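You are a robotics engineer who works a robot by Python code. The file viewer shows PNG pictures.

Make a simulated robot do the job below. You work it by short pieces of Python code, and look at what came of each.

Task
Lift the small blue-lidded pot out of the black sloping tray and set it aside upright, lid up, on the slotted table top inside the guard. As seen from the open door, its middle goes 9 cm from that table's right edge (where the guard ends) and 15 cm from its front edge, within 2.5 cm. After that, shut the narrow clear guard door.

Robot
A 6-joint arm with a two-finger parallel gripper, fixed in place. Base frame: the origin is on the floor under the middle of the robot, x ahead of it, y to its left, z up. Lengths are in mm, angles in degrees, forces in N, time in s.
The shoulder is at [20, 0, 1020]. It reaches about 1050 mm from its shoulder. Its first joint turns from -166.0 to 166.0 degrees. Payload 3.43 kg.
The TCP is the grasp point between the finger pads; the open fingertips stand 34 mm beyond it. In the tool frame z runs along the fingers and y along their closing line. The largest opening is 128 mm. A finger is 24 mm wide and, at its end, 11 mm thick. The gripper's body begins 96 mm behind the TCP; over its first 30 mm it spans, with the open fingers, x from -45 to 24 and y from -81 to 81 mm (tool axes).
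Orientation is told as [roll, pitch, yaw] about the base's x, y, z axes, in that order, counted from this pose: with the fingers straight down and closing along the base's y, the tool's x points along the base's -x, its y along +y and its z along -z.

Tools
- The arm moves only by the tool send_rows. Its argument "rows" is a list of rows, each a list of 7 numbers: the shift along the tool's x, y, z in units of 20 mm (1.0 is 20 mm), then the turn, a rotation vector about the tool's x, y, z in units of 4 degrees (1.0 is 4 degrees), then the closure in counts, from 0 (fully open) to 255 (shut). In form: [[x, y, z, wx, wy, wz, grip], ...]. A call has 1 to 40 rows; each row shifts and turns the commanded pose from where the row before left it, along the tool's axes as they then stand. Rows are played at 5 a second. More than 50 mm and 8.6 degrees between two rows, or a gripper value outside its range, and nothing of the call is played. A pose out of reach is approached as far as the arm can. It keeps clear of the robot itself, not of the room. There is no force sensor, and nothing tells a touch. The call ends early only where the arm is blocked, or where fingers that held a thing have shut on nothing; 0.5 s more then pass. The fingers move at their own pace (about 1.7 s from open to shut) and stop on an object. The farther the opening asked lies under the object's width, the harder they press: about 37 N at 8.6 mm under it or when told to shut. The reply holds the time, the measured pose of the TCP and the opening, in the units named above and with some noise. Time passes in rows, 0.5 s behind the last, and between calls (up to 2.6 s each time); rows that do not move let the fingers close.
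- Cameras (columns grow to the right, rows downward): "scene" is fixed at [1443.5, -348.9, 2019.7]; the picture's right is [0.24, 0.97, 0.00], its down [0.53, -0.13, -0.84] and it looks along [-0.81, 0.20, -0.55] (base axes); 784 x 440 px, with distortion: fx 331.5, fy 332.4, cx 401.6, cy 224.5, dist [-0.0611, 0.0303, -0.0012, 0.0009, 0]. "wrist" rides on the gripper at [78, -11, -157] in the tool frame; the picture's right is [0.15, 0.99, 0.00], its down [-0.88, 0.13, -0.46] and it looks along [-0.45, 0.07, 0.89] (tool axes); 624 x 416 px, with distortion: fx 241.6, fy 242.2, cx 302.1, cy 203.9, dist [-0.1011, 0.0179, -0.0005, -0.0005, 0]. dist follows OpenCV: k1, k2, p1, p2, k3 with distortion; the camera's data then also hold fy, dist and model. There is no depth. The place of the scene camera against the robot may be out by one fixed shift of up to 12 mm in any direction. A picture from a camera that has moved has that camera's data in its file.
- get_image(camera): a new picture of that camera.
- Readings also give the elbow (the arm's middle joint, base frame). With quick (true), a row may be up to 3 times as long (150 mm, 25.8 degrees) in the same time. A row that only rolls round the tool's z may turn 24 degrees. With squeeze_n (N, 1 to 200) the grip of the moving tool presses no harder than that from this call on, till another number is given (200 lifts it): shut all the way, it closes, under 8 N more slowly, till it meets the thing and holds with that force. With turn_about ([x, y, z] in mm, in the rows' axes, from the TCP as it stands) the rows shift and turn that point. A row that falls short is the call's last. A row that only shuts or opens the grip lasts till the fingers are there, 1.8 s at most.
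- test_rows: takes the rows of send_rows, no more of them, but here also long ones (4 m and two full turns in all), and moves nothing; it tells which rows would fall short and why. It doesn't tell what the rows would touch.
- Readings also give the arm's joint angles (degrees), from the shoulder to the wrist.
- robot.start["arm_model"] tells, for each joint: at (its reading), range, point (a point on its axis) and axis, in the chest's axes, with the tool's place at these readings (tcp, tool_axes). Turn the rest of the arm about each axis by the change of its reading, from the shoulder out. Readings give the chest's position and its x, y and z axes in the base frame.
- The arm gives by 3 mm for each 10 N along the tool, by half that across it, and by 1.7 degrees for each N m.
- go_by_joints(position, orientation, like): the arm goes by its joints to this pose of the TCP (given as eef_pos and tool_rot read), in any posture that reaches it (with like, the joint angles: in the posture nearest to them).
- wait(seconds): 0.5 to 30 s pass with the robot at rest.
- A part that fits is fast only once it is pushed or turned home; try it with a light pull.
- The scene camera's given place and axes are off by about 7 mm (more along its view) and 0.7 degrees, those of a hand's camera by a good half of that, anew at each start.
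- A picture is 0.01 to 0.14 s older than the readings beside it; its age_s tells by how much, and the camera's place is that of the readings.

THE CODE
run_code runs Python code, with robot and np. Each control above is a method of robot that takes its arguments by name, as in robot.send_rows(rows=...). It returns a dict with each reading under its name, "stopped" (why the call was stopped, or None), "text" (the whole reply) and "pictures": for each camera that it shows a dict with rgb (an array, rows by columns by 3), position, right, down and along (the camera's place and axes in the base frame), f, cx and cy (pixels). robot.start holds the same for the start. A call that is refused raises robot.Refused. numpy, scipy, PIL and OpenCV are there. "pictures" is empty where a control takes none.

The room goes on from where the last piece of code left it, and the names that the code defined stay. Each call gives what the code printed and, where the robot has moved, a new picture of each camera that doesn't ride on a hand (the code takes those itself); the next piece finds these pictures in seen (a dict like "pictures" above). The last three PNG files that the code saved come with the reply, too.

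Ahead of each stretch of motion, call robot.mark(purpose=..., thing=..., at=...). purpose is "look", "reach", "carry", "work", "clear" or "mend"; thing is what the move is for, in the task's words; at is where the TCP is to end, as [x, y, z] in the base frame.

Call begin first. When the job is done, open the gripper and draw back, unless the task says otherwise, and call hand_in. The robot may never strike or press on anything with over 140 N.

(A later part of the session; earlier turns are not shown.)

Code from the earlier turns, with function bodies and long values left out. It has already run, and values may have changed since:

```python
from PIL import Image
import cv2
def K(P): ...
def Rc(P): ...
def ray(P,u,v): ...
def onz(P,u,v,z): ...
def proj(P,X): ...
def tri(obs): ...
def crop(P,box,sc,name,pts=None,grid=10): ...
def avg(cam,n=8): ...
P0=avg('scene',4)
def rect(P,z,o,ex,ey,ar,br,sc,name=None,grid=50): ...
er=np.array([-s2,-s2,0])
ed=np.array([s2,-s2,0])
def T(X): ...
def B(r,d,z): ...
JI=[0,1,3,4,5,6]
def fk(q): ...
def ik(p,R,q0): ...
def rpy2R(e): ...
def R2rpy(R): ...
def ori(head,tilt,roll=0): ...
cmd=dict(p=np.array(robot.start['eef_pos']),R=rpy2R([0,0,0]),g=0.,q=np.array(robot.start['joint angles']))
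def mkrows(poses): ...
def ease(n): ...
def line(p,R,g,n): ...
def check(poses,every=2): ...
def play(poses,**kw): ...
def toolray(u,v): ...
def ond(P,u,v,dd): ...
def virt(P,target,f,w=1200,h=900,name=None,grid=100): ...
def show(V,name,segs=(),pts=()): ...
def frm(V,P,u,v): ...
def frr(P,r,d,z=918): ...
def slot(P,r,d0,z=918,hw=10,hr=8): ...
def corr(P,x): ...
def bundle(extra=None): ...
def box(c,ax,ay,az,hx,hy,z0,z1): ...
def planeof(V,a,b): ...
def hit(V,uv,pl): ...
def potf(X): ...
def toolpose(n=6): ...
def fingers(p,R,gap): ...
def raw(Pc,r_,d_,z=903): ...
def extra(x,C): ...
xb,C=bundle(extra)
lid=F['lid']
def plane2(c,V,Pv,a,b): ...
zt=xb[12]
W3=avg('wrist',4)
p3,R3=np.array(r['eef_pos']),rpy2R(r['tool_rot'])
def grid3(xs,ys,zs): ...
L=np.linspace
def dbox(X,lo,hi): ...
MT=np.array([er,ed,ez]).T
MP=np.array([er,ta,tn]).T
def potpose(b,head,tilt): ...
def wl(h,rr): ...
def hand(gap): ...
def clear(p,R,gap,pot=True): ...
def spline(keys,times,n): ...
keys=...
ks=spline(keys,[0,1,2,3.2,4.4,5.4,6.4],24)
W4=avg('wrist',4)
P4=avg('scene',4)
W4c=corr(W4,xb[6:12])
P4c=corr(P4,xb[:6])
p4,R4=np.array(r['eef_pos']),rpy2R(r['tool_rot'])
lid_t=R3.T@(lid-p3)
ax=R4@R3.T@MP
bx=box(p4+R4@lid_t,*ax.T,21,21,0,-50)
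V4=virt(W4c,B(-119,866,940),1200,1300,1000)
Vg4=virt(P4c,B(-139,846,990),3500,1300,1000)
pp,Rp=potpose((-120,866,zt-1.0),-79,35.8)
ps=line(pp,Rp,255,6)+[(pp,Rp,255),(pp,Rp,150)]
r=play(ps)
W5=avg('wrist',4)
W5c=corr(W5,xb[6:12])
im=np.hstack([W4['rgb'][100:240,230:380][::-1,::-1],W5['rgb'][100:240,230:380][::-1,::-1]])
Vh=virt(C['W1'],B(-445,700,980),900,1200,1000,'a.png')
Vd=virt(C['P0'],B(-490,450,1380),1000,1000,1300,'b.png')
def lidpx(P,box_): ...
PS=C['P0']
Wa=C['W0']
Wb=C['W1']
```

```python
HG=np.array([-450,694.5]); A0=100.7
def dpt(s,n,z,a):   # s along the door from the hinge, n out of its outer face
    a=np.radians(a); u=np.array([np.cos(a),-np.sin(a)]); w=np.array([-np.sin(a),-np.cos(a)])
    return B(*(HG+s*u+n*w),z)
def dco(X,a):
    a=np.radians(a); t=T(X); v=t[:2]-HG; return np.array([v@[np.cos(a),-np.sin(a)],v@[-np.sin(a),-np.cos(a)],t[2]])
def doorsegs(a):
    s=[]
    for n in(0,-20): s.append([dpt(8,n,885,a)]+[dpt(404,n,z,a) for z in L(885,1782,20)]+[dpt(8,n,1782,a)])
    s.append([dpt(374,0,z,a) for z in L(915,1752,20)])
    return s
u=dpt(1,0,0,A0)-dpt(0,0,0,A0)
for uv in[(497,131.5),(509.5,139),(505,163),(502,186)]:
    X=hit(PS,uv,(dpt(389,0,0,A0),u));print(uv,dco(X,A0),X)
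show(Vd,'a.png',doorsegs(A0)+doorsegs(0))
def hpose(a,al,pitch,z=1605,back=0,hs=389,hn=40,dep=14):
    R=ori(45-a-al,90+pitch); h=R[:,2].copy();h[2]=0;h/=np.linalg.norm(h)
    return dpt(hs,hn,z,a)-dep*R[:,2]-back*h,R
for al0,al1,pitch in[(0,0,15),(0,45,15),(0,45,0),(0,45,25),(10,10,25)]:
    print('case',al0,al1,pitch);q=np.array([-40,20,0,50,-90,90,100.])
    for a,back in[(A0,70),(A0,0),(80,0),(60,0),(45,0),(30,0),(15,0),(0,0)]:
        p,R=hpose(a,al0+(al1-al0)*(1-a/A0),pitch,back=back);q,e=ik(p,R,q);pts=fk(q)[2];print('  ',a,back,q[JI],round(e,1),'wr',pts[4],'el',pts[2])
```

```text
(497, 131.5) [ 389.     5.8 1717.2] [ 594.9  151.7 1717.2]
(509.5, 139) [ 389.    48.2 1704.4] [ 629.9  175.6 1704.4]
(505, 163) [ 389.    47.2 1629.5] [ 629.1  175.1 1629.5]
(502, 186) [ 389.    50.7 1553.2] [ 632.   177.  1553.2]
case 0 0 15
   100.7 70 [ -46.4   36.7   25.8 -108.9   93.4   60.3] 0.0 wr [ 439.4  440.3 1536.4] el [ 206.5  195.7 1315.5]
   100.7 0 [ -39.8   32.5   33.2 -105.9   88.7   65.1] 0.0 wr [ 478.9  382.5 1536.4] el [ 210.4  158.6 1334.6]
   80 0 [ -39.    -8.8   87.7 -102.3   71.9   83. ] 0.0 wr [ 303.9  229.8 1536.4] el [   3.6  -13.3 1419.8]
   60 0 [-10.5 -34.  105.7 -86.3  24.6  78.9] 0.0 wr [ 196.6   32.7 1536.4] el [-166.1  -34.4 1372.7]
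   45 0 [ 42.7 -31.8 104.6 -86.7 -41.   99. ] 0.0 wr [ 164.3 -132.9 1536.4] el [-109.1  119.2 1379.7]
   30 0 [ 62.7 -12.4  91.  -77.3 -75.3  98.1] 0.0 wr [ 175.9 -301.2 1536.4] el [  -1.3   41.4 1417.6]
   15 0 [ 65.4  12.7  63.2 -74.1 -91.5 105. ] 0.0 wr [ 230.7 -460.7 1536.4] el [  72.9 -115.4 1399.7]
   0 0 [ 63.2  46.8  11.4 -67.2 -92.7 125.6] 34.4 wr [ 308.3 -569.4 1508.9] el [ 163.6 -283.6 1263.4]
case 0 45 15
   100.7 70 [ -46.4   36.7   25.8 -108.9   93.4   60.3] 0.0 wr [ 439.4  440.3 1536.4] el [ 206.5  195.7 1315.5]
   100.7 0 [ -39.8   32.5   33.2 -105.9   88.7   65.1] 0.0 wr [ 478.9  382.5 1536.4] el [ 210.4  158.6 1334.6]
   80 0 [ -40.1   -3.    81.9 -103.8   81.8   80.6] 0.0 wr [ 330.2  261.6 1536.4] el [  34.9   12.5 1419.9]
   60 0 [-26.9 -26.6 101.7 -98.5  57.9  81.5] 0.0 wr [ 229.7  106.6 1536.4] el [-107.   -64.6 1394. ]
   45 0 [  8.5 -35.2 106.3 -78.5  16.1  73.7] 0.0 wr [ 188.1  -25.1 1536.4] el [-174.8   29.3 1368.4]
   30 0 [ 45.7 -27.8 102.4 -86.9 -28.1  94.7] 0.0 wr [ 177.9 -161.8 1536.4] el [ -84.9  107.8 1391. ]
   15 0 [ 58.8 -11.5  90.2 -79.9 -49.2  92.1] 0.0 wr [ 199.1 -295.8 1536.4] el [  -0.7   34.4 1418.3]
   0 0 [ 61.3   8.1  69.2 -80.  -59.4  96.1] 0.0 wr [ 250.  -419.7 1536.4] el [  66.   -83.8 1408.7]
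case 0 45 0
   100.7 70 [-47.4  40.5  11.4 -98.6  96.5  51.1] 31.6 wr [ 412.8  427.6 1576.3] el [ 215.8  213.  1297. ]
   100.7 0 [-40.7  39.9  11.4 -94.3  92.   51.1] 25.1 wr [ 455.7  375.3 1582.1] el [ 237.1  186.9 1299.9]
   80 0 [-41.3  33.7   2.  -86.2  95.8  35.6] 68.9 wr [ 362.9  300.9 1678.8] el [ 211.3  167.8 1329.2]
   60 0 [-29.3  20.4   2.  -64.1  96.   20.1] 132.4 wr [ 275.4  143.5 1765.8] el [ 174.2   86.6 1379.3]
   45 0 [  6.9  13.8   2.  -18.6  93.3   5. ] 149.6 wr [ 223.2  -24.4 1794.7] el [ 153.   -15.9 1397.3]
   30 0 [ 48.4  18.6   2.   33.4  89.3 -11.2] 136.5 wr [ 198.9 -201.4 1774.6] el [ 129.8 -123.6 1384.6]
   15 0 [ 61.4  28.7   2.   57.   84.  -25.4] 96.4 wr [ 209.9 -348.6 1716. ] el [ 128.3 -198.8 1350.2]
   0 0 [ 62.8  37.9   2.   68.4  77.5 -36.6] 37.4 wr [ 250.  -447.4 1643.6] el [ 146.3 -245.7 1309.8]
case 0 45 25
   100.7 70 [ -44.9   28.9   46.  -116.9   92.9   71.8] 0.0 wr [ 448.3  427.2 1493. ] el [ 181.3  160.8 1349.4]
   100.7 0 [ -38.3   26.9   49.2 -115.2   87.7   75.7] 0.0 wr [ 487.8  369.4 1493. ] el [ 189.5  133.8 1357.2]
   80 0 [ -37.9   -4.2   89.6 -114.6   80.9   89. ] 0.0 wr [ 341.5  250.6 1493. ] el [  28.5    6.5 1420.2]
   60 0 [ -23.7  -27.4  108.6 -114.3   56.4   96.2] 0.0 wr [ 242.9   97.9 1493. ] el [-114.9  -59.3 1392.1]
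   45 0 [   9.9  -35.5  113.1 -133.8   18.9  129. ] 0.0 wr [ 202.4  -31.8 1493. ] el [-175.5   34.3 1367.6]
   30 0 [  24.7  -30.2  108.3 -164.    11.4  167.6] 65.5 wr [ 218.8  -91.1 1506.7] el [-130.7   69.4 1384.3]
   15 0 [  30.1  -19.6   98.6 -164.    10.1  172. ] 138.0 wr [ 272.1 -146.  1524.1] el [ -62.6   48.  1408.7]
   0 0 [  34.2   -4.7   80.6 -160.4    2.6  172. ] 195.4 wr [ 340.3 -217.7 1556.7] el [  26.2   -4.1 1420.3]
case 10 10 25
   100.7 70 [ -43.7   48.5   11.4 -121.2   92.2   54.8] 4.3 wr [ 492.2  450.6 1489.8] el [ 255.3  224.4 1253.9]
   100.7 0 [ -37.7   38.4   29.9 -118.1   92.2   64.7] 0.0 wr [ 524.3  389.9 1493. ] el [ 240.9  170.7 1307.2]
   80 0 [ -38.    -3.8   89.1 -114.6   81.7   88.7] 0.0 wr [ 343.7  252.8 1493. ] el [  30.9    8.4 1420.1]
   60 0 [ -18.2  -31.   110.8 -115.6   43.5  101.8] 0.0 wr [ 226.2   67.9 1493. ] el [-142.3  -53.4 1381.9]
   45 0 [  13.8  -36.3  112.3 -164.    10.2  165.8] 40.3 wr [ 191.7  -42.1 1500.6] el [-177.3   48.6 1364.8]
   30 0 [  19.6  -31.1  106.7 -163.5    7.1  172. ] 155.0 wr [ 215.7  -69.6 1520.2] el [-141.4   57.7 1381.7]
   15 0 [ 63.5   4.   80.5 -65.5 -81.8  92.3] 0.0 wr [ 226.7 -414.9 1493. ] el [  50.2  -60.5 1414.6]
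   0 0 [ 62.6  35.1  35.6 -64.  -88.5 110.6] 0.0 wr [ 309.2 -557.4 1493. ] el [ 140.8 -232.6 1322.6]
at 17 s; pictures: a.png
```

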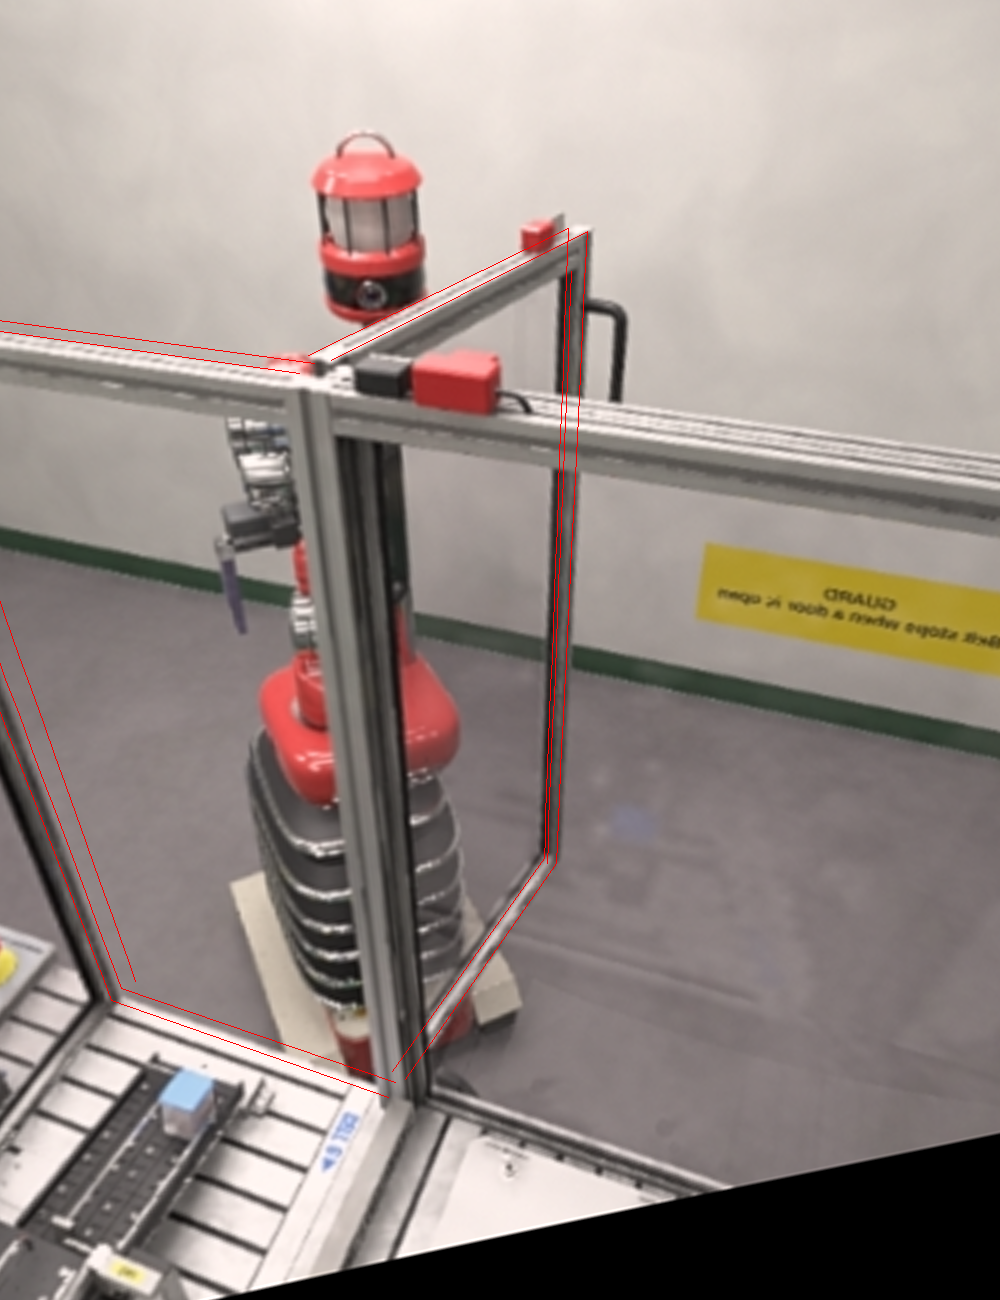

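```python
def tippose(t,head,tilt):
    R=ori(head,tilt);return B(*t)-34*R[:,2],R
def dcoN(X,a):
    a=np.radians(a); t=X@MT; v=t[:,:2]-HG; return np.c_[v@[np.cos(a),-np.sin(a)],v@[-np.sin(a),-np.cos(a)],t[:,2]]
def dclear(p,R,gap,a):
    return {k:round(dbox(dcoN(p+v@R.T,a),[8,-20,885],[404,0,1782]).min()) for k,v in hand(gap).items()}
t0=T(cmd['p']+34*cmd['R'][:,2]);print(t0)
ZP=1180
tpre=T(dpt(388,34,ZP,A0));print(tpre)
keys=[[*t0,-79,35.8,150],[t0[0]-10,t0[1]-15,t0[2]+45,-79,35.8,150],[-175,770,1075,-77,42,175],[-270,550,1150,-75,54,255],[-405,315,1178,-75,60,255],[-515,243,ZP,-75,60,255],[-566,272,ZP,-75,60,255],[*tpre,-75,60,255]]
times=[0,1.1,2.3,3.7,5.2,6.3,7.1,7.8]
ks=spline(keys,times,38)
ps=[(*tippose(k[:3],k[3],k[4]),k[5]) for k in ks]
for k,pp in zip(ks,ps):
    gap=128*(1-k[5]/255);c=clear(pp[0],pp[1],gap,False)
    print(k,min(c.values(),key=lambda x:x[1]),dclear(pp[0],pp[1],gap,A0))
check(ps,3);print(robot.test_rows(rows=mkrows(ps))['text'])
ps_go=ps
tippts=grid3([-9.5,9.5],[-11,11],[33.5])
def pushpose(a,head,tilt=60,s=387,extra=0):
    R=ori(head,tilt);p=dpt(s,0,ZP,a)-34*R[:,2]
    n=-dcoN(p+tippts@R.T,a)[:,1].min()
    return dpt(s,n-extra,ZP,a)-34*R[:,2],R
q=ik(*ps[-1][:2],[-40,10,0,90,-90,90,120])[0]
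for a in L(A0,0,11):
    p,R=pushpose(a,-75+13*(1-a/A0));q,e=ik(p,R,q);print(round(a),T(p),q[JI],round(e,1),dclear(p,R,0,a),fk(q)[2][2])
```

```text
[-115.6  871.7  942.1]
[-555.4  319.6 1180. ]
[-115.6  871.7  943.2  -79.    35.8  150. ] ('wall', 8) {'f': 272, 'b': 229, 'w': 165, 'c': 179}
[-115.7  871.6  944.4  -79.    35.8  150. ] ('wall', 9) {'f': 272, 'b': 229, 'w': 165, 'c': 179}
[-115.8  871.4  946.1  -79.    35.8  150. ] ('wall', 10) {'f': 272, 'b': 228, 'w': 165, 'c': 179}
[-116.1  871.   948.2  -79.    35.8  150. ] ('wall', 12) {'f': 272, 'b': 228, 'w': 164, 'c': 179}
[-116.5  870.3  951.1  -79.    35.8  150. ] ('wall', 14) {'f': 271, 'b': 227, 'w': 164, 'c': 178}
[-117.2  869.3  954.9  -79.    35.8  150. ] ('wall', 15) {'f': 270, 'b': 226, 'w': 163, 'c': 177}
[-118.3  867.6  959.9  -79.    35.8  150. ] ('wall', 16) {'f': 268, 'b': 224, 'w': 161, 'c': 176}
[-119.9  865.2  966.5  -79.    35.8  150. ] ('wall', 17) {'f': 265, 'b': 222, 'w': 160, 'c': 174}
[-122.2  861.9  974.8  -79.    35.8  150. ] ('wall', 18) {'f': 262, 'b': 218, 'w': 157, 'c': 171}
[-125.   857.5  985.1  -79.    35.8  150. ] ('wall', 20) {'f': 257, 'b': 213, 'w': 154, 'c': 168}
[-129.7  850.1  998.8  -78.9   36.1  151. ] ('wall', 29) {'f': 249, 'b': 205, 'w': 148, 'c': 163}
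[-138.6  835.4 1017.8  -78.5   37.1  154.8] ('stop', 43) {'f': 233, 'b': 188, 'w': 137, 'c': 155}
[-151.3  813.4 1040.7  -77.9   38.8  161.4] ('stop', 50) {'f': 212, 'b': 164, 'w': 126, 'c': 146}
[-166.9  785.3 1064.4  -77.3   40.9  170.2] ('post', 72) {'f': 188, 'b': 139, 'w': 114, 'c': 137}
[-184.1  751.2 1085.6  -76.7   43.2  182.2] ('post', 89) {'f': 167, 'b': 118, 'w': 102, 'c': 127}
[-205.1  701.8 1107.2  -76.1   46.3  205.5] ('post', 116) {'f': 157, 'b': 105, 'w': 89, 'c': 116}
[-229.8  641.1 1127.8  -75.5   49.8  232.8] ('post', 164) {'f': 149, 'b': 92, 'w': 74, 'c': 104}
[-257.   577.5 1144.5  -75.1   52.9  252.3] ('post', 225) {'f': 138, 'b': 76, 'w': 57, 'c': 89}
[-286.   517.1 1155.5  -75.    55.1  255. ] ('post', 287) {'f': 121, 'b': 58, 'w': 38, 'c': 72}
[-317.7  452.  1164.7  -75.    57.1  255. ] ('post', 356) {'f': 101, 'b': 38, 'w': 36, 'c': 59}
[-351.2  389.3 1172.   -75.    58.8  255. ] ('post', 426) {'f': 79, 'b': 18, 'w': 38, 'c': 63}
[-384.9  337.8 1176.7  -75.    59.8  255. ] ('post', 487) {'f': 66, 'b': 14, 'w': 57, 'c': 96}
[-417.9  303.  1178.4  -75.    60.   255. ] ('block', 527) {'f': 55, 'b': 37, 'w': 90, 'c': 132}
[-452.5  273.9 1179.2  -75.    60.   255. ] ('block', 561) {'f': 45, 'b': 75, 'w': 124, 'c': 167}
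[-484.7  252.7 1179.8  -75.    60.   255. ] ('block', 589) {'f': 34, 'b': 109, 'w': 153, 'c': 197}
[-510.7  243.3 1180.   -75.    60.   255. ] ('block', 606) {'f': 41, 'b': 130, 'w': 170, 'c': 216}
[-532.   245.9 1180.   -75.    60.   255. ] ('block', 611) {'f': 43, 'b': 138, 'w': 176, 'c': 224}
[-551.   254.4 1180.   -75.    60.   255. ] ('block', 612) {'f': 44, 'b': 140, 'w': 178, 'c': 226}
[-562.8  264.2 1180.   -75.    60.   255. ] ('block', 609) {'f': 42, 'b': 138, 'w': 175, 'c': 223}
[-566.  273. 1180.  -75.   60.  255.] ('block', 604) {'f': 38, 'b': 132, 'w': 169, 'c': 218}
[-565.8  281.3 1180.   -75.    60.   255. ] ('block', 597) {'f': 33, 'b': 125, 'w': 163, 'c': 211}
[-565.2  289.3 1180.   -75.    60.   255. ] ('block', 591) {'f': 29, 'b': 117, 'w': 156, 'c': 203}
[-564.   296.5 1180.   -75.    60.   255. ] ('block', 584) {'f': 26, 'b': 110, 'w': 149, 'c': 196}
[-562.4  302.8 1180.   -75.    60.   255. ] ('block', 579) {'f': 25, 'b': 104, 'w': 144, 'c': 190}
[-560.7  308.  1180.   -75.    60.   255. ] ('block', 574) {'f': 25, 'b': 99, 'w': 138, 'c': 185}
[-558.9  312.4 1180.   -75.    60.   255. ] ('block', 570) {'f': 24, 'b': 94, 'w': 134, 'c': 180}
[-557.2  316.1 1180.   -75.    60.   255. ] ('block', 566) {'f': 23, 'b': 90, 'w': 130, 'c': 176}
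[-555.4  319.6 1180.   -75.    60.   255. ] ('block', 563) {'f': 22, 'b': 86, 'w': 126, 'c': 172}
0 tcp [-126.7  855.2  970.7] q [ 29.9  53.6  49.1 -32.1  56.5  62.2] e 0.0 wr [-208.8  733.5 1174.3] el [-104.2  346.8 1223.9]
3 tcp [-127.2  854.5  975.8] q [ 29.8  53.4  48.9 -31.9  56.9  62. ] e 0.0 wr [-209.3  732.8 1179.4] el [-104.3  345.8 1225.5]
6 tcp [-129.5  851.2  987.5] q [ 29.6  52.5  48.9 -31.7  57.8  61.6] e 0.0 wr [-211.6  729.5 1191.1] el [-104.8  342.3 1231. ]
9 tcp [-136.2  841.  1012.7] q [ 28.9  50.1  49.6 -31.4  59.6  61.3] e 0.0 wr [-218.3  719.3 1216.3] el [-106.4  332.6 1244.6]
12 tcp [-162.9  795.5 1067.2] q [ 25.2  40.3  60.4 -35.7  58.8  66.1] e 0.0 wr [-248.5  663.4 1262.8] el [-112.   285.2 1298. ]
15 tcp [-217.8  680.7 1130.7] q [ 14.8  23.1  82.1 -47.8  58.9  81.2] e 0.0 wr [-311.5  525.3 1304.1] el [-111.4  181.2 1370.7]
18 tcp [-299.9  492.9 1174.9] q [ -7.3   8.4 100.2 -58.   73.4 101.3] e 0.0 wr [-402.9  314.6 1318.5] el [ -91.5   74.  1408.2]
21 tcp [-399.6  312.3 1193.8] q [-32.4  10.4  97.4 -55.9  95.3 114.1] e 0.0 wr [-508.   124.5 1320. ] el [-122.9   38.5 1404.6]
24 tcp [-499.4  227.2 1196.8] q [-42.6  23.2  79.4 -53.1 106.5 115.6] e 0.0 wr [-608.1   38.9 1322.3] el [-207.7   22.3 1370.5]
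27 tcp [-565.7  228.9 1197. ] q [-42.7  34.2  62.2 -54.8 110.2 110.4] e 0.0 wr [-674.4   40.6 1322.5] el [-271.1   24.5 1327. ]
30 tcp [-580.6  255.8 1197. ] q [-40.5  37.3  56.9 -56.1 109.5 107.2] e 0.0 wr [-689.3   67.5 1322.5] el [-287.    35.8 1312.4]
33 tcp [-577.1  277.3 1197. ] q [-38.6  37.1  57.4 -56.5 107.9 106.3] e 0.0 wr [-685.8   89.1 1322.5] el [-284.8   44.4 1313.7]
36 tcp [-571.9  290.6 1197. ] q [-37.5  36.4  58.5 -56.7 106.7 106. ] e 0.0 wr [-680.6  102.4 1322.5] el [-280.5   49.5 1316.9]
37 tcp [-570.2  294.1 1197. ] q [-37.1  36.1  59.  -56.7 106.3 106. ] e 0.0 wr [-678.9  105.8 1322.5] el [-279.    50.7 1318.1]
max step 73.57832126565977 3.5412394744839157
every row is in reach
101 [-548.2  290.9 1197. ] [-37.2  32.   65.7 -56.1 104.9 108.2] 0.0 {'f': -1, 'b': 78, 'w': 115, 'c': 164} [ 215.6  148.2 1336.5]
91 [-480.1  281.8 1197. ] [-37.3  20.3  83.5 -55.3 100.5 112.8] 0.0 {'f': -1, 'b': 81, 'w': 118, 'c': 166} [ 160.   106.6 1379.7]
81 [-411.3  284.7 1197. ] [-36.1   9.9  97.6 -55.7  96.4 114.5] 0.0 {'f': -1, 'b': 83, 'w': 121, 'c': 169} [ 107.5   63.8 1405.5]
70 [-343.9  299.7 1197. ] [-33.    0.4 109.  -57.2  91.9 113.7] 0.0 {'f': -1, 'b': 86, 'w': 123, 'c': 172} [  55.8   23.2 1418.1]
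60 [-279.9  326.3 1197. ] [-27.2  -8.2 117.8 -59.5  86.  110.4] 0.0 {'f': -1, 'b': 88, 'w': 126, 'c': 174} [   5.2   -7.6 1420. ]
50 [-221.6  363.9 1197. ] [-17.9 -14.7 123.7 -62.2  77.6 105. ] 0.0 {'f': -2, 'b': 90, 'w': 128, 'c': 176} [ -39.4  -19.2 1415.4]
40 [-170.7  411.3 1197. ] [ -5.6 -18.  126.4 -64.5  66.4  98.3] 0.0 {'f': -2, 'b': 92, 'w': 129, 'c': 178} [ -64.5   -8.3 1411.2]
30 [-129.1  467.  1197. ] [  7.4 -17.  125.6 -65.9  54.   92. ] 0.0 {'f': -2, 'b': 93, 'w': 131, 'c': 179} [ -57.4   10.1 1412.6]
20 [ -98.1  529.4 1197. ] [ 18.2 -12.1 121.5 -66.4  43.2  86.8] 0.0 {'f': -2, 'b': 94, 'w': 132, 'c': 180} [ -22.1   14.  1417.8]
10 [ -79.2  593.1 1197. ] [ 25.3  -5.2 114.9 -65.7  35.8  82.2] 0.0 {'f': -2, 'b': 85, 'w': 130, 'c': 176} [  23.8   -1.7 1420.3]
0 [ -71.6  659.  1197. ] [ 29.5   3.  106.1 -63.3  31.4  77.1] 0.0 {'f': -2, 'b': 74, 'w': 125, 'c': 168} [  72.9  -29.9 1415.7]
at 17 s; pictures: scene
```

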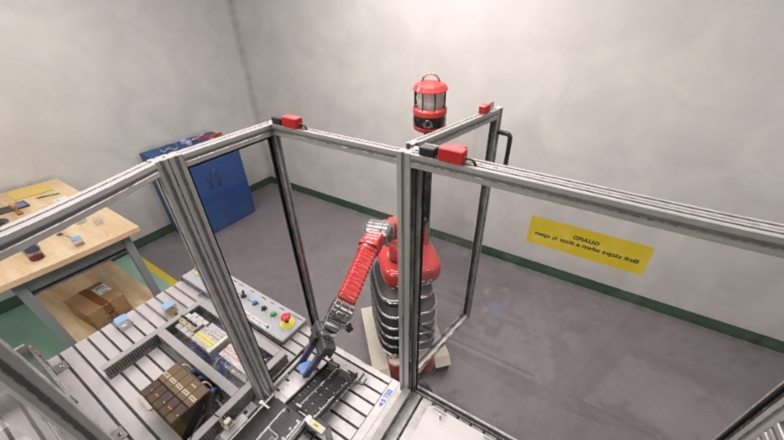

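```python
keysA=[[*t0,-79,35.8,150],[t0[0]-10,t0[1]-15,t0[2]+45,-79,35.8,150],[-165,765,1078,-72,43,180],[-215,560,1150,-62,54,255]]
ksA=spline(keysA,[0,1.2,2.5,4.3],17)
psA=[(*tippose(k[:3],k[3],k[4]),k[5]) for k in ksA]
keysB=[keysA[-1],[-290,385,1172,-62,58,255],[-400,270,ZP,-65,60,255],[-510,240,ZP,-68,60,255],[-564,272,ZP,-70,60,255],[*tpre,-70,60,255]]
ksB=spline(keysB,[0,1.5,2.7,3.7,4.5,5.2],22)
psB=[(*tippose(k[:3],k[3],k[4]),k[5]) for k in ksB]
for k,pp in zip(np.vstack([ksA,ksB]),psA+psB):
    gap=128*(1-k[5]/255);c=clear(pp[0],pp[1],gap,False)
    print(k,min(c.values(),key=lambda x:x[1]),dclear(pp[0],pp[1],gap,A0))
check(psA+psB,4);print(robot.test_rows(rows=mkrows(psA+psB))['text'])
```

```text
[-115.6  871.7  943.3  -79.    35.8  150. ] ('wall', 8) {'f': 272, 'b': 229, 'w': 165, 'c': 179}
[-115.8  871.4  945.4  -79.    35.8  150. ] ('wall', 10) {'f': 272, 'b': 228, 'w': 165, 'c': 179}
[-116.3  870.8  949.1  -79.    35.8  150. ] ('wall', 12) {'f': 271, 'b': 228, 'w': 164, 'c': 178}
[-117.5  869.   955.6  -79.    35.8  150. ] ('wall', 15) {'f': 269, 'b': 226, 'w': 162, 'c': 177}
[-120.   865.3  966.1  -79.    35.8  150. ] ('wall', 17) {'f': 265, 'b': 222, 'w': 160, 'c': 174}
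[-124.1  859.1  981.3  -79.    35.8  150. ] ('wall', 18) {'f': 259, 'b': 215, 'w': 155, 'c': 169}
[-131.2  846.1 1004.   -78.4   36.4  152.2] ('wall', 34) {'f': 246, 'b': 201, 'w': 147, 'c': 163}
[-145.3  815.5 1037.9  -75.9   39.   162.3] ('post', 45) {'f': 219, 'b': 171, 'w': 138, 'c': 158}
[-161.2  775.8 1071.   -72.7   42.2  176.3] ('post', 63) {'f': 195, 'b': 147, 'w': 136, 'c': 159}
[-174.2  736.  1094.   -70.3   44.9  190.1] ('post', 80) {'f': 187, 'b': 142, 'w': 137, 'c': 162}
[-185.6  694.7 1112.8  -68.    47.3  204.9] ('post', 97) {'f': 189, 'b': 142, 'w': 141, 'c': 166}
[-195.1  655.5 1127.   -66.1   49.3  219.3] ('post', 123) {'f': 193, 'b': 144, 'w': 145, 'c': 171}
[-202.5  622.1 1136.8  -64.6   51.   231.7] ('post', 150) {'f': 198, 'b': 146, 'w': 150, 'c': 175}
[-207.9  596.5 1143.   -63.5   52.3  241.3] ('post', 172) {'f': 201, 'b': 148, 'w': 153, 'c': 179}
[-211.4  578.8 1146.7  -62.8   53.1  247.9] ('post', 188) {'f': 204, 'b': 149, 'w': 156, 'c': 182}
[-213.5  567.6 1148.7  -62.3   53.6  252.1] ('post', 198) {'f': 206, 'b': 150, 'w': 158, 'c': 184}
[-215.  560. 1150.  -62.   54.  255.] ('post', 205) {'f': 207, 'b': 151, 'w': 159, 'c': 185}
[-216.4  553.6 1150.9  -62.    54.2  255. ] ('post', 210) {'f': 207, 'b': 151, 'w': 159, 'c': 185}
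[-218.3  545.4 1152.2  -62.    54.4  255. ] ('post', 218) {'f': 207, 'b': 150, 'w': 158, 'c': 184}
[-221.5  533.6 1153.9  -62.    54.7  255. ] ('post', 229) {'f': 206, 'b': 150, 'w': 157, 'c': 183}
[-226.5  516.9 1156.3  -62.    55.1  255. ] ('post', 245) {'f': 204, 'b': 148, 'w': 155, 'c': 182}
[-234.3  494.6 1159.4  -62.    55.6  255. ] ('post', 268) {'f': 200, 'b': 144, 'w': 153, 'c': 178}
[-245.9  466.6 1163.1  -62.    56.3  255. ] ('post', 298) {'f': 194, 'b': 138, 'w': 150, 'c': 173}
[-262.   433.5 1167.1  -62.    57.   255. ] ('post', 334) {'f': 184, 'b': 128, 'w': 144, 'c': 167}
[-282.9  396.6 1171.   -62.    57.8  255. ] ('post', 377) {'f': 170, 'b': 115, 'w': 135, 'c': 158}
[-310.   355.3 1174.5  -62.3   58.6  255. ] ('post', 426) {'f': 152, 'b': 100, 'w': 124, 'c': 155}
[-347.3  310.5 1177.9  -63.3   59.5  255. ] ('post', 485) {'f': 128, 'b': 80, 'w': 126, 'c': 162}
[-389.9  275.2 1179.9  -64.7   60.   255. ] ('post', 538) {'f': 99, 'b': 83, 'w': 138, 'c': 179}
[-436.   256.  1180.   -65.9   60.   255. ] ('block', 574) {'f': 67, 'b': 101, 'w': 150, 'c': 194}
[-483.8  243.  1180.   -67.2   60.   255. ] ('block', 598) {'f': 43, 'b': 125, 'w': 169, 'c': 213}
[-519.5  241.  1180.   -68.3   60.   255. ] ('block', 612) {'f': 46, 'b': 140, 'w': 178, 'c': 225}
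[-549.   253.3 1180.   -69.4   60.   255. ] ('block', 613) {'f': 44, 'b': 140, 'w': 178, 'c': 226}
[-563.4  268.7 1180.   -70.    60.   255. ] ('block', 606) {'f': 38, 'b': 133, 'w': 170, 'c': 218}
[-563.9  281.7 1180.   -70.    60.   255. ] ('block', 596) {'f': 30, 'b': 121, 'w': 159, 'c': 207}
[-562.9  293.6 1180.   -70.    60.   255. ] ('block', 586) {'f': 26, 'b': 110, 'w': 149, 'c': 196}
[-561.   303.3 1180.   -70.    60.   255. ] ('block', 577) {'f': 24, 'b': 100, 'w': 140, 'c': 186}
[-559.   310.4 1180.   -70.    60.   255. ] ('block', 571) {'f': 24, 'b': 93, 'w': 133, 'c': 179}
[-557.1  315.6 1180.   -70.    60.   255. ] ('block', 566) {'f': 23, 'b': 87, 'w': 127, 'c': 173}
[-555.4  319.6 1180.   -70.    60.   255. ] ('block', 562) {'f': 22, 'b': 83, 'w': 123, 'c': 169}
0 tcp [-126.7  855.2  970.9] q [ 29.9  53.6  49.1 -32.   56.5  62.2] e 0.0 wr [-208.8  733.5 1174.5] el [-104.2  346.8 1224. ]
4 tcp [-131.1  848.8  993.7] q [ 29.4  51.9  49.1 -31.6  58.2  61.5] e 0.0 wr [-213.2  727.1 1197.3] el [-105.2  340.  1234.2]
8 tcp [-171.8  755.5 1096.2] q [ 23.3  30.8  73.5 -39.9  52.8  67.7] e 0.0 wr [-250.3  606.2 1282. ] el [-102.5  235.4 1341.8]
12 tcp [-211.4  597.2 1158.2] q [ 11.7   6.6 102.7 -54.8  49.5  82.4] e 0.0 wr [-277.   413.4 1316.1] el [ -61.3   85.7 1411.1]
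16 tcp [-223.   533.7 1170. ] q [  5.5  -1.3 111.6 -59.5  51.5  88.2] e 0.0 wr [-282.4  339.5 1317.5] el [ -34.    38.1 1419.1]
20 tcp [-234.7  490.2 1175.8] q [ -0.1  -5.  115.2 -60.8  56.1  92.2] e 0.0 wr [-294.8  293.5 1319.5] el [ -17.8   17.7 1420.3]
24 tcp [-291.3  369.1 1189.1] q [-20.9  -8.6 118.2 -60.9  73.9 103.3] e 0.0 wr [-353.4  166.  1323. ] el [   4.2    5.9 1419.8]
28 tcp [-446.5  228.5 1197. ] q [-43.7  10.9  96.4 -55.3  97.5 114.9] e 0.0 wr [-524.2   25.5 1322.5] el [-128.9   16.8 1403.6]
32 tcp [-575.9  242.  1197. ] q [-42.3  33.   64.1 -56.2 105.3 107.8] e 0.0 wr [-667.7   45.  1322.5] el [-264.6   26.  1332.3]
36 tcp [-571.4  283.8 1197. ] q [-38.6  32.8  64.4 -57.1 102.2 105.8] e 0.0 wr [-663.3   86.8 1322.5] el [-262.3   42.  1333.1]
38 tcp [-567.9  292.9 1197. ] q [-37.8  32.4  65.1 -57.3 101.4 105.6] e 0.0 wr [-659.8   95.9 1322.5] el [-259.5   45.3 1335. ]
max step 58.82230024520486 4.545465940929984
every row is in reach
at 17 s; pictures: scene
```

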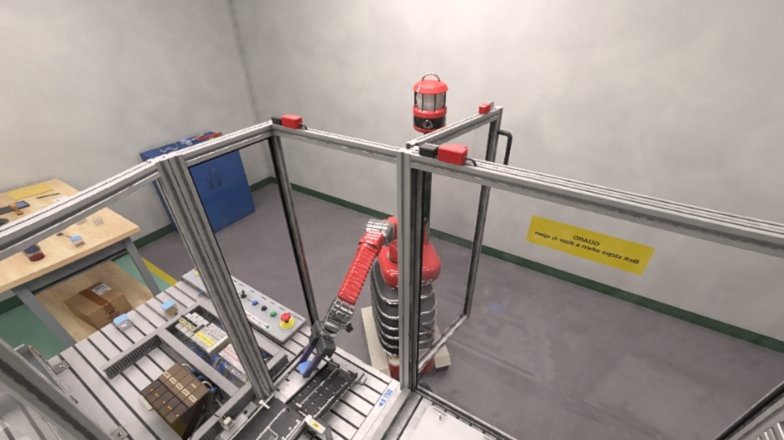

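```python
ksA=spline(keysA,[0,1.2,2.5,4.3],20)
psA=[(*tippose(k[:3],k[3],k[4]),k[5]) for k in ksA]
check(psA,50)
robot.mark(purpose='clear',thing='small blue-lidded pot',at=[float(x) for x in psA[-1][0]])
r=play(psA)
W6=avg('wrist',4);P6=avg('scene',4)
W6c=corr(W6,xb[6:12]);P6c=corr(P6,xb[:6])
Image.fromarray(W6['rgb'][::-1,::-1]).resize((1560,1040),Image.BICUBIC).save('w.png')
circ=[[B(-126.6+25*np.cos(a),866.2+25*np.sin(a),zt+50) for a in L(0,6.283,30)]]
show(virt(P6c,B(-150,830,930),4500,1200,900),'a.png',circ)
print(T(onz(P6c,*lidpx(P6,(290,355,320,385)),zt+49)))
```

```text
0 tcp [-126.7  855.2  970.7] q [ 29.9  53.6  49.1 -32.1  56.5  62.2] e 0.0 wr [-208.8  733.5 1174.3] el [-104.2  346.8 1223.9]
19 tcp [-223.   533.7 1170. ] q [  5.5  -1.3 111.6 -59.5  51.5  88.2] e 0.0 wr [-282.4  339.5 1317.5] el [ -34.    38.1 1419.1]
max step 46.33946975305955 3.8181267828686942
t: 21.5
eef_pos: [534.9, -219.4, 1170.7]
tool_rot: [0.3, -54.2, -62.3]
finger_gap: 0.7
joint angles: [5.3, -1.4, 0.0, 111.5, -59.7, 51.8, 88.5]
elbow: [50.1, -1.5, 1419.4]
joints allow a turn about the tool's z of: [80.0, -260.0]
chest position: [0.3, 0.1, 1018.4]
chest axes: [[1.0, 0.0, -0.0001], [0.0, 1.0, 0.0], [0.0001, 0.0, 1.0]]
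stopped None err [-0.2  0.3  0.7] [-0.1 -0.2 -0.1] T [-223.1  533.4 1170.7]
[-121.6  867.   950.4]
at 22 s; pictures: scene, w.png, a.png
```

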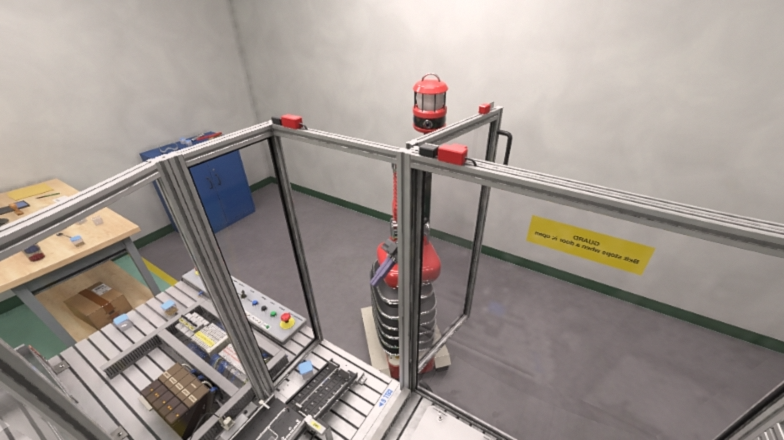

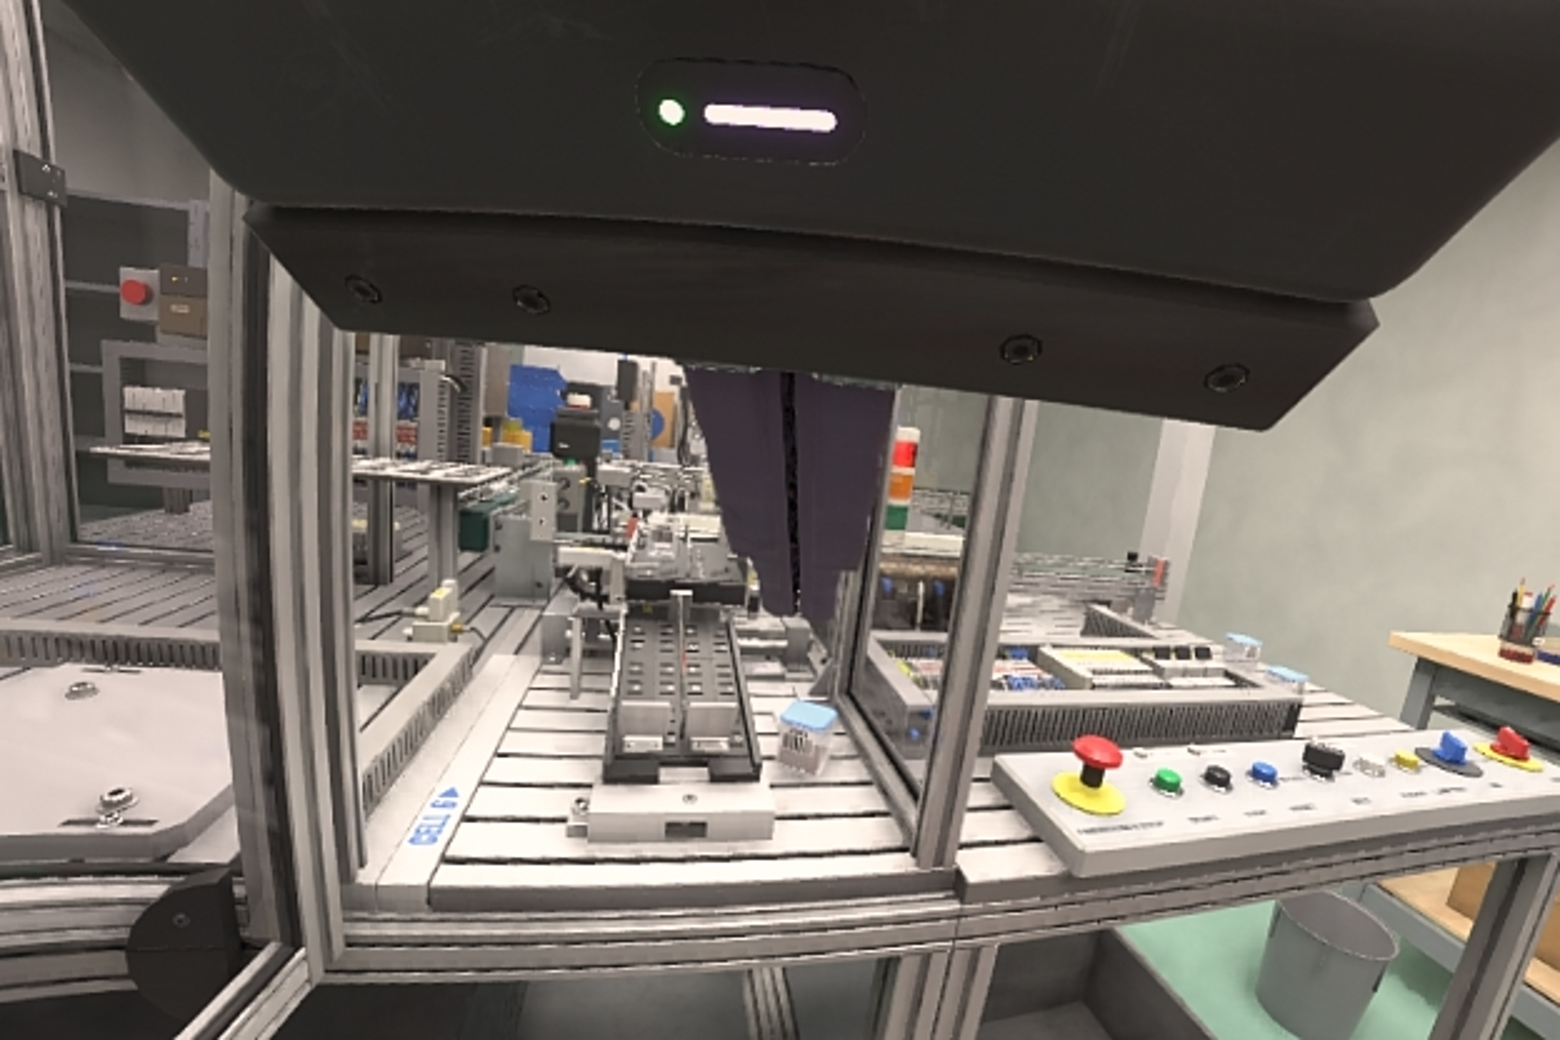

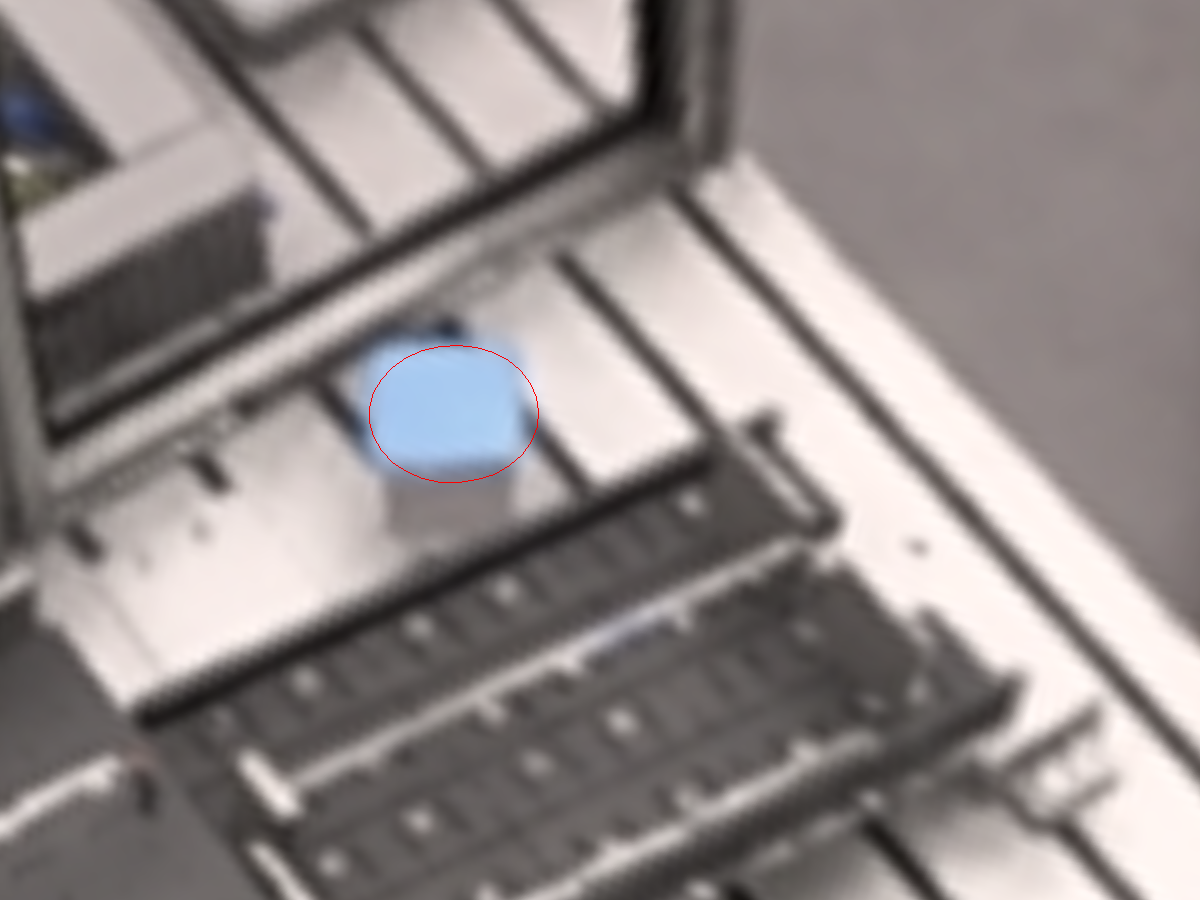

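```python
ksB=spline(keysB,[0,1.5,2.7,3.7,4.5,5.2],27)
psB=[(*tippose(k[:3],k[3],k[4]),k[5]) for k in ksB]
check(psB,50)
robot.mark(purpose='reach',thing='narrow clear guard door',at=[float(x) for x in psB[-1][0]])
r=play(psB)
W7=avg('wrist',4);P7=avg('scene',4)
W7c=corr(W7,xb[6:12]);P7c=corr(P7,xb[:6])
def dsegs(a,z1=1300):
    s=[]
    for n in(0,-20): s.append([dpt(x,n,885,a) for x in L(8,404,10)]+[dpt(404,n,z,a) for z in L(885,z1,20)])
    s.append([dpt(374,0,z,a) for z in L(915,z1,20)]);s.append([dpt(0,0,z,a) for z in L(885,z1,20)])
    return s
V7=virt(W7c,dpt(380,10,1100,A0),650,1300,1100);show(V7,'a.png',dsegs(A0))
Image.fromarray(W7['rgb'][::-1,::-1]).resize((1560,1040),Image.BICUBIC).save('w.png')
show(virt(P7c,dpt(380,10,1200,A0),1800,1100,1000),'b.png',dsegs(A0,1500))
```

```text
0 tcp [-224.2  528.5 1170.7] q [  4.9  -1.8 112.1 -59.7  52.   88.7] e 0.0 wr [-283.6  334.1 1317.8] el [ -32.    35.3 1419.4]
26 tcp [-567.9  292.9 1197. ] q [-37.8  32.4  65.1 -57.3 101.4 105.6] e 0.0 wr [-659.8   95.9 1322.5] el [-259.5   45.3 1335. ]
max step 47.61888604734714 1.2482138579802458
t: 27.3
eef_pos: [608.2, 194.9, 1198.5]
tool_rot: [0.6, -60.0, -70.4]
finger_gap: 0.7
joint angles: [-37.8, 32.2, 0.0, 65.0, -57.3, 101.4, 105.6]
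elbow: [215.3, 147.7, 1334.9]
joints allow a turn about the tool's z of: [60.0, -270.0]
chest position: [0.6, 0.2, 1018.4]
chest axes: [[1.0, 0.0, -0.0004], [0.0, 1.0, -0.0001], [0.0004, 0.0001, 1.0]]
stopped None err [-0.5  0.4  1.5] [ 0.1 -0.3  0.1] T [-567.9  292.2 1198.5]
at 27 s; pictures: scene, a.png, w.png, b.png
```

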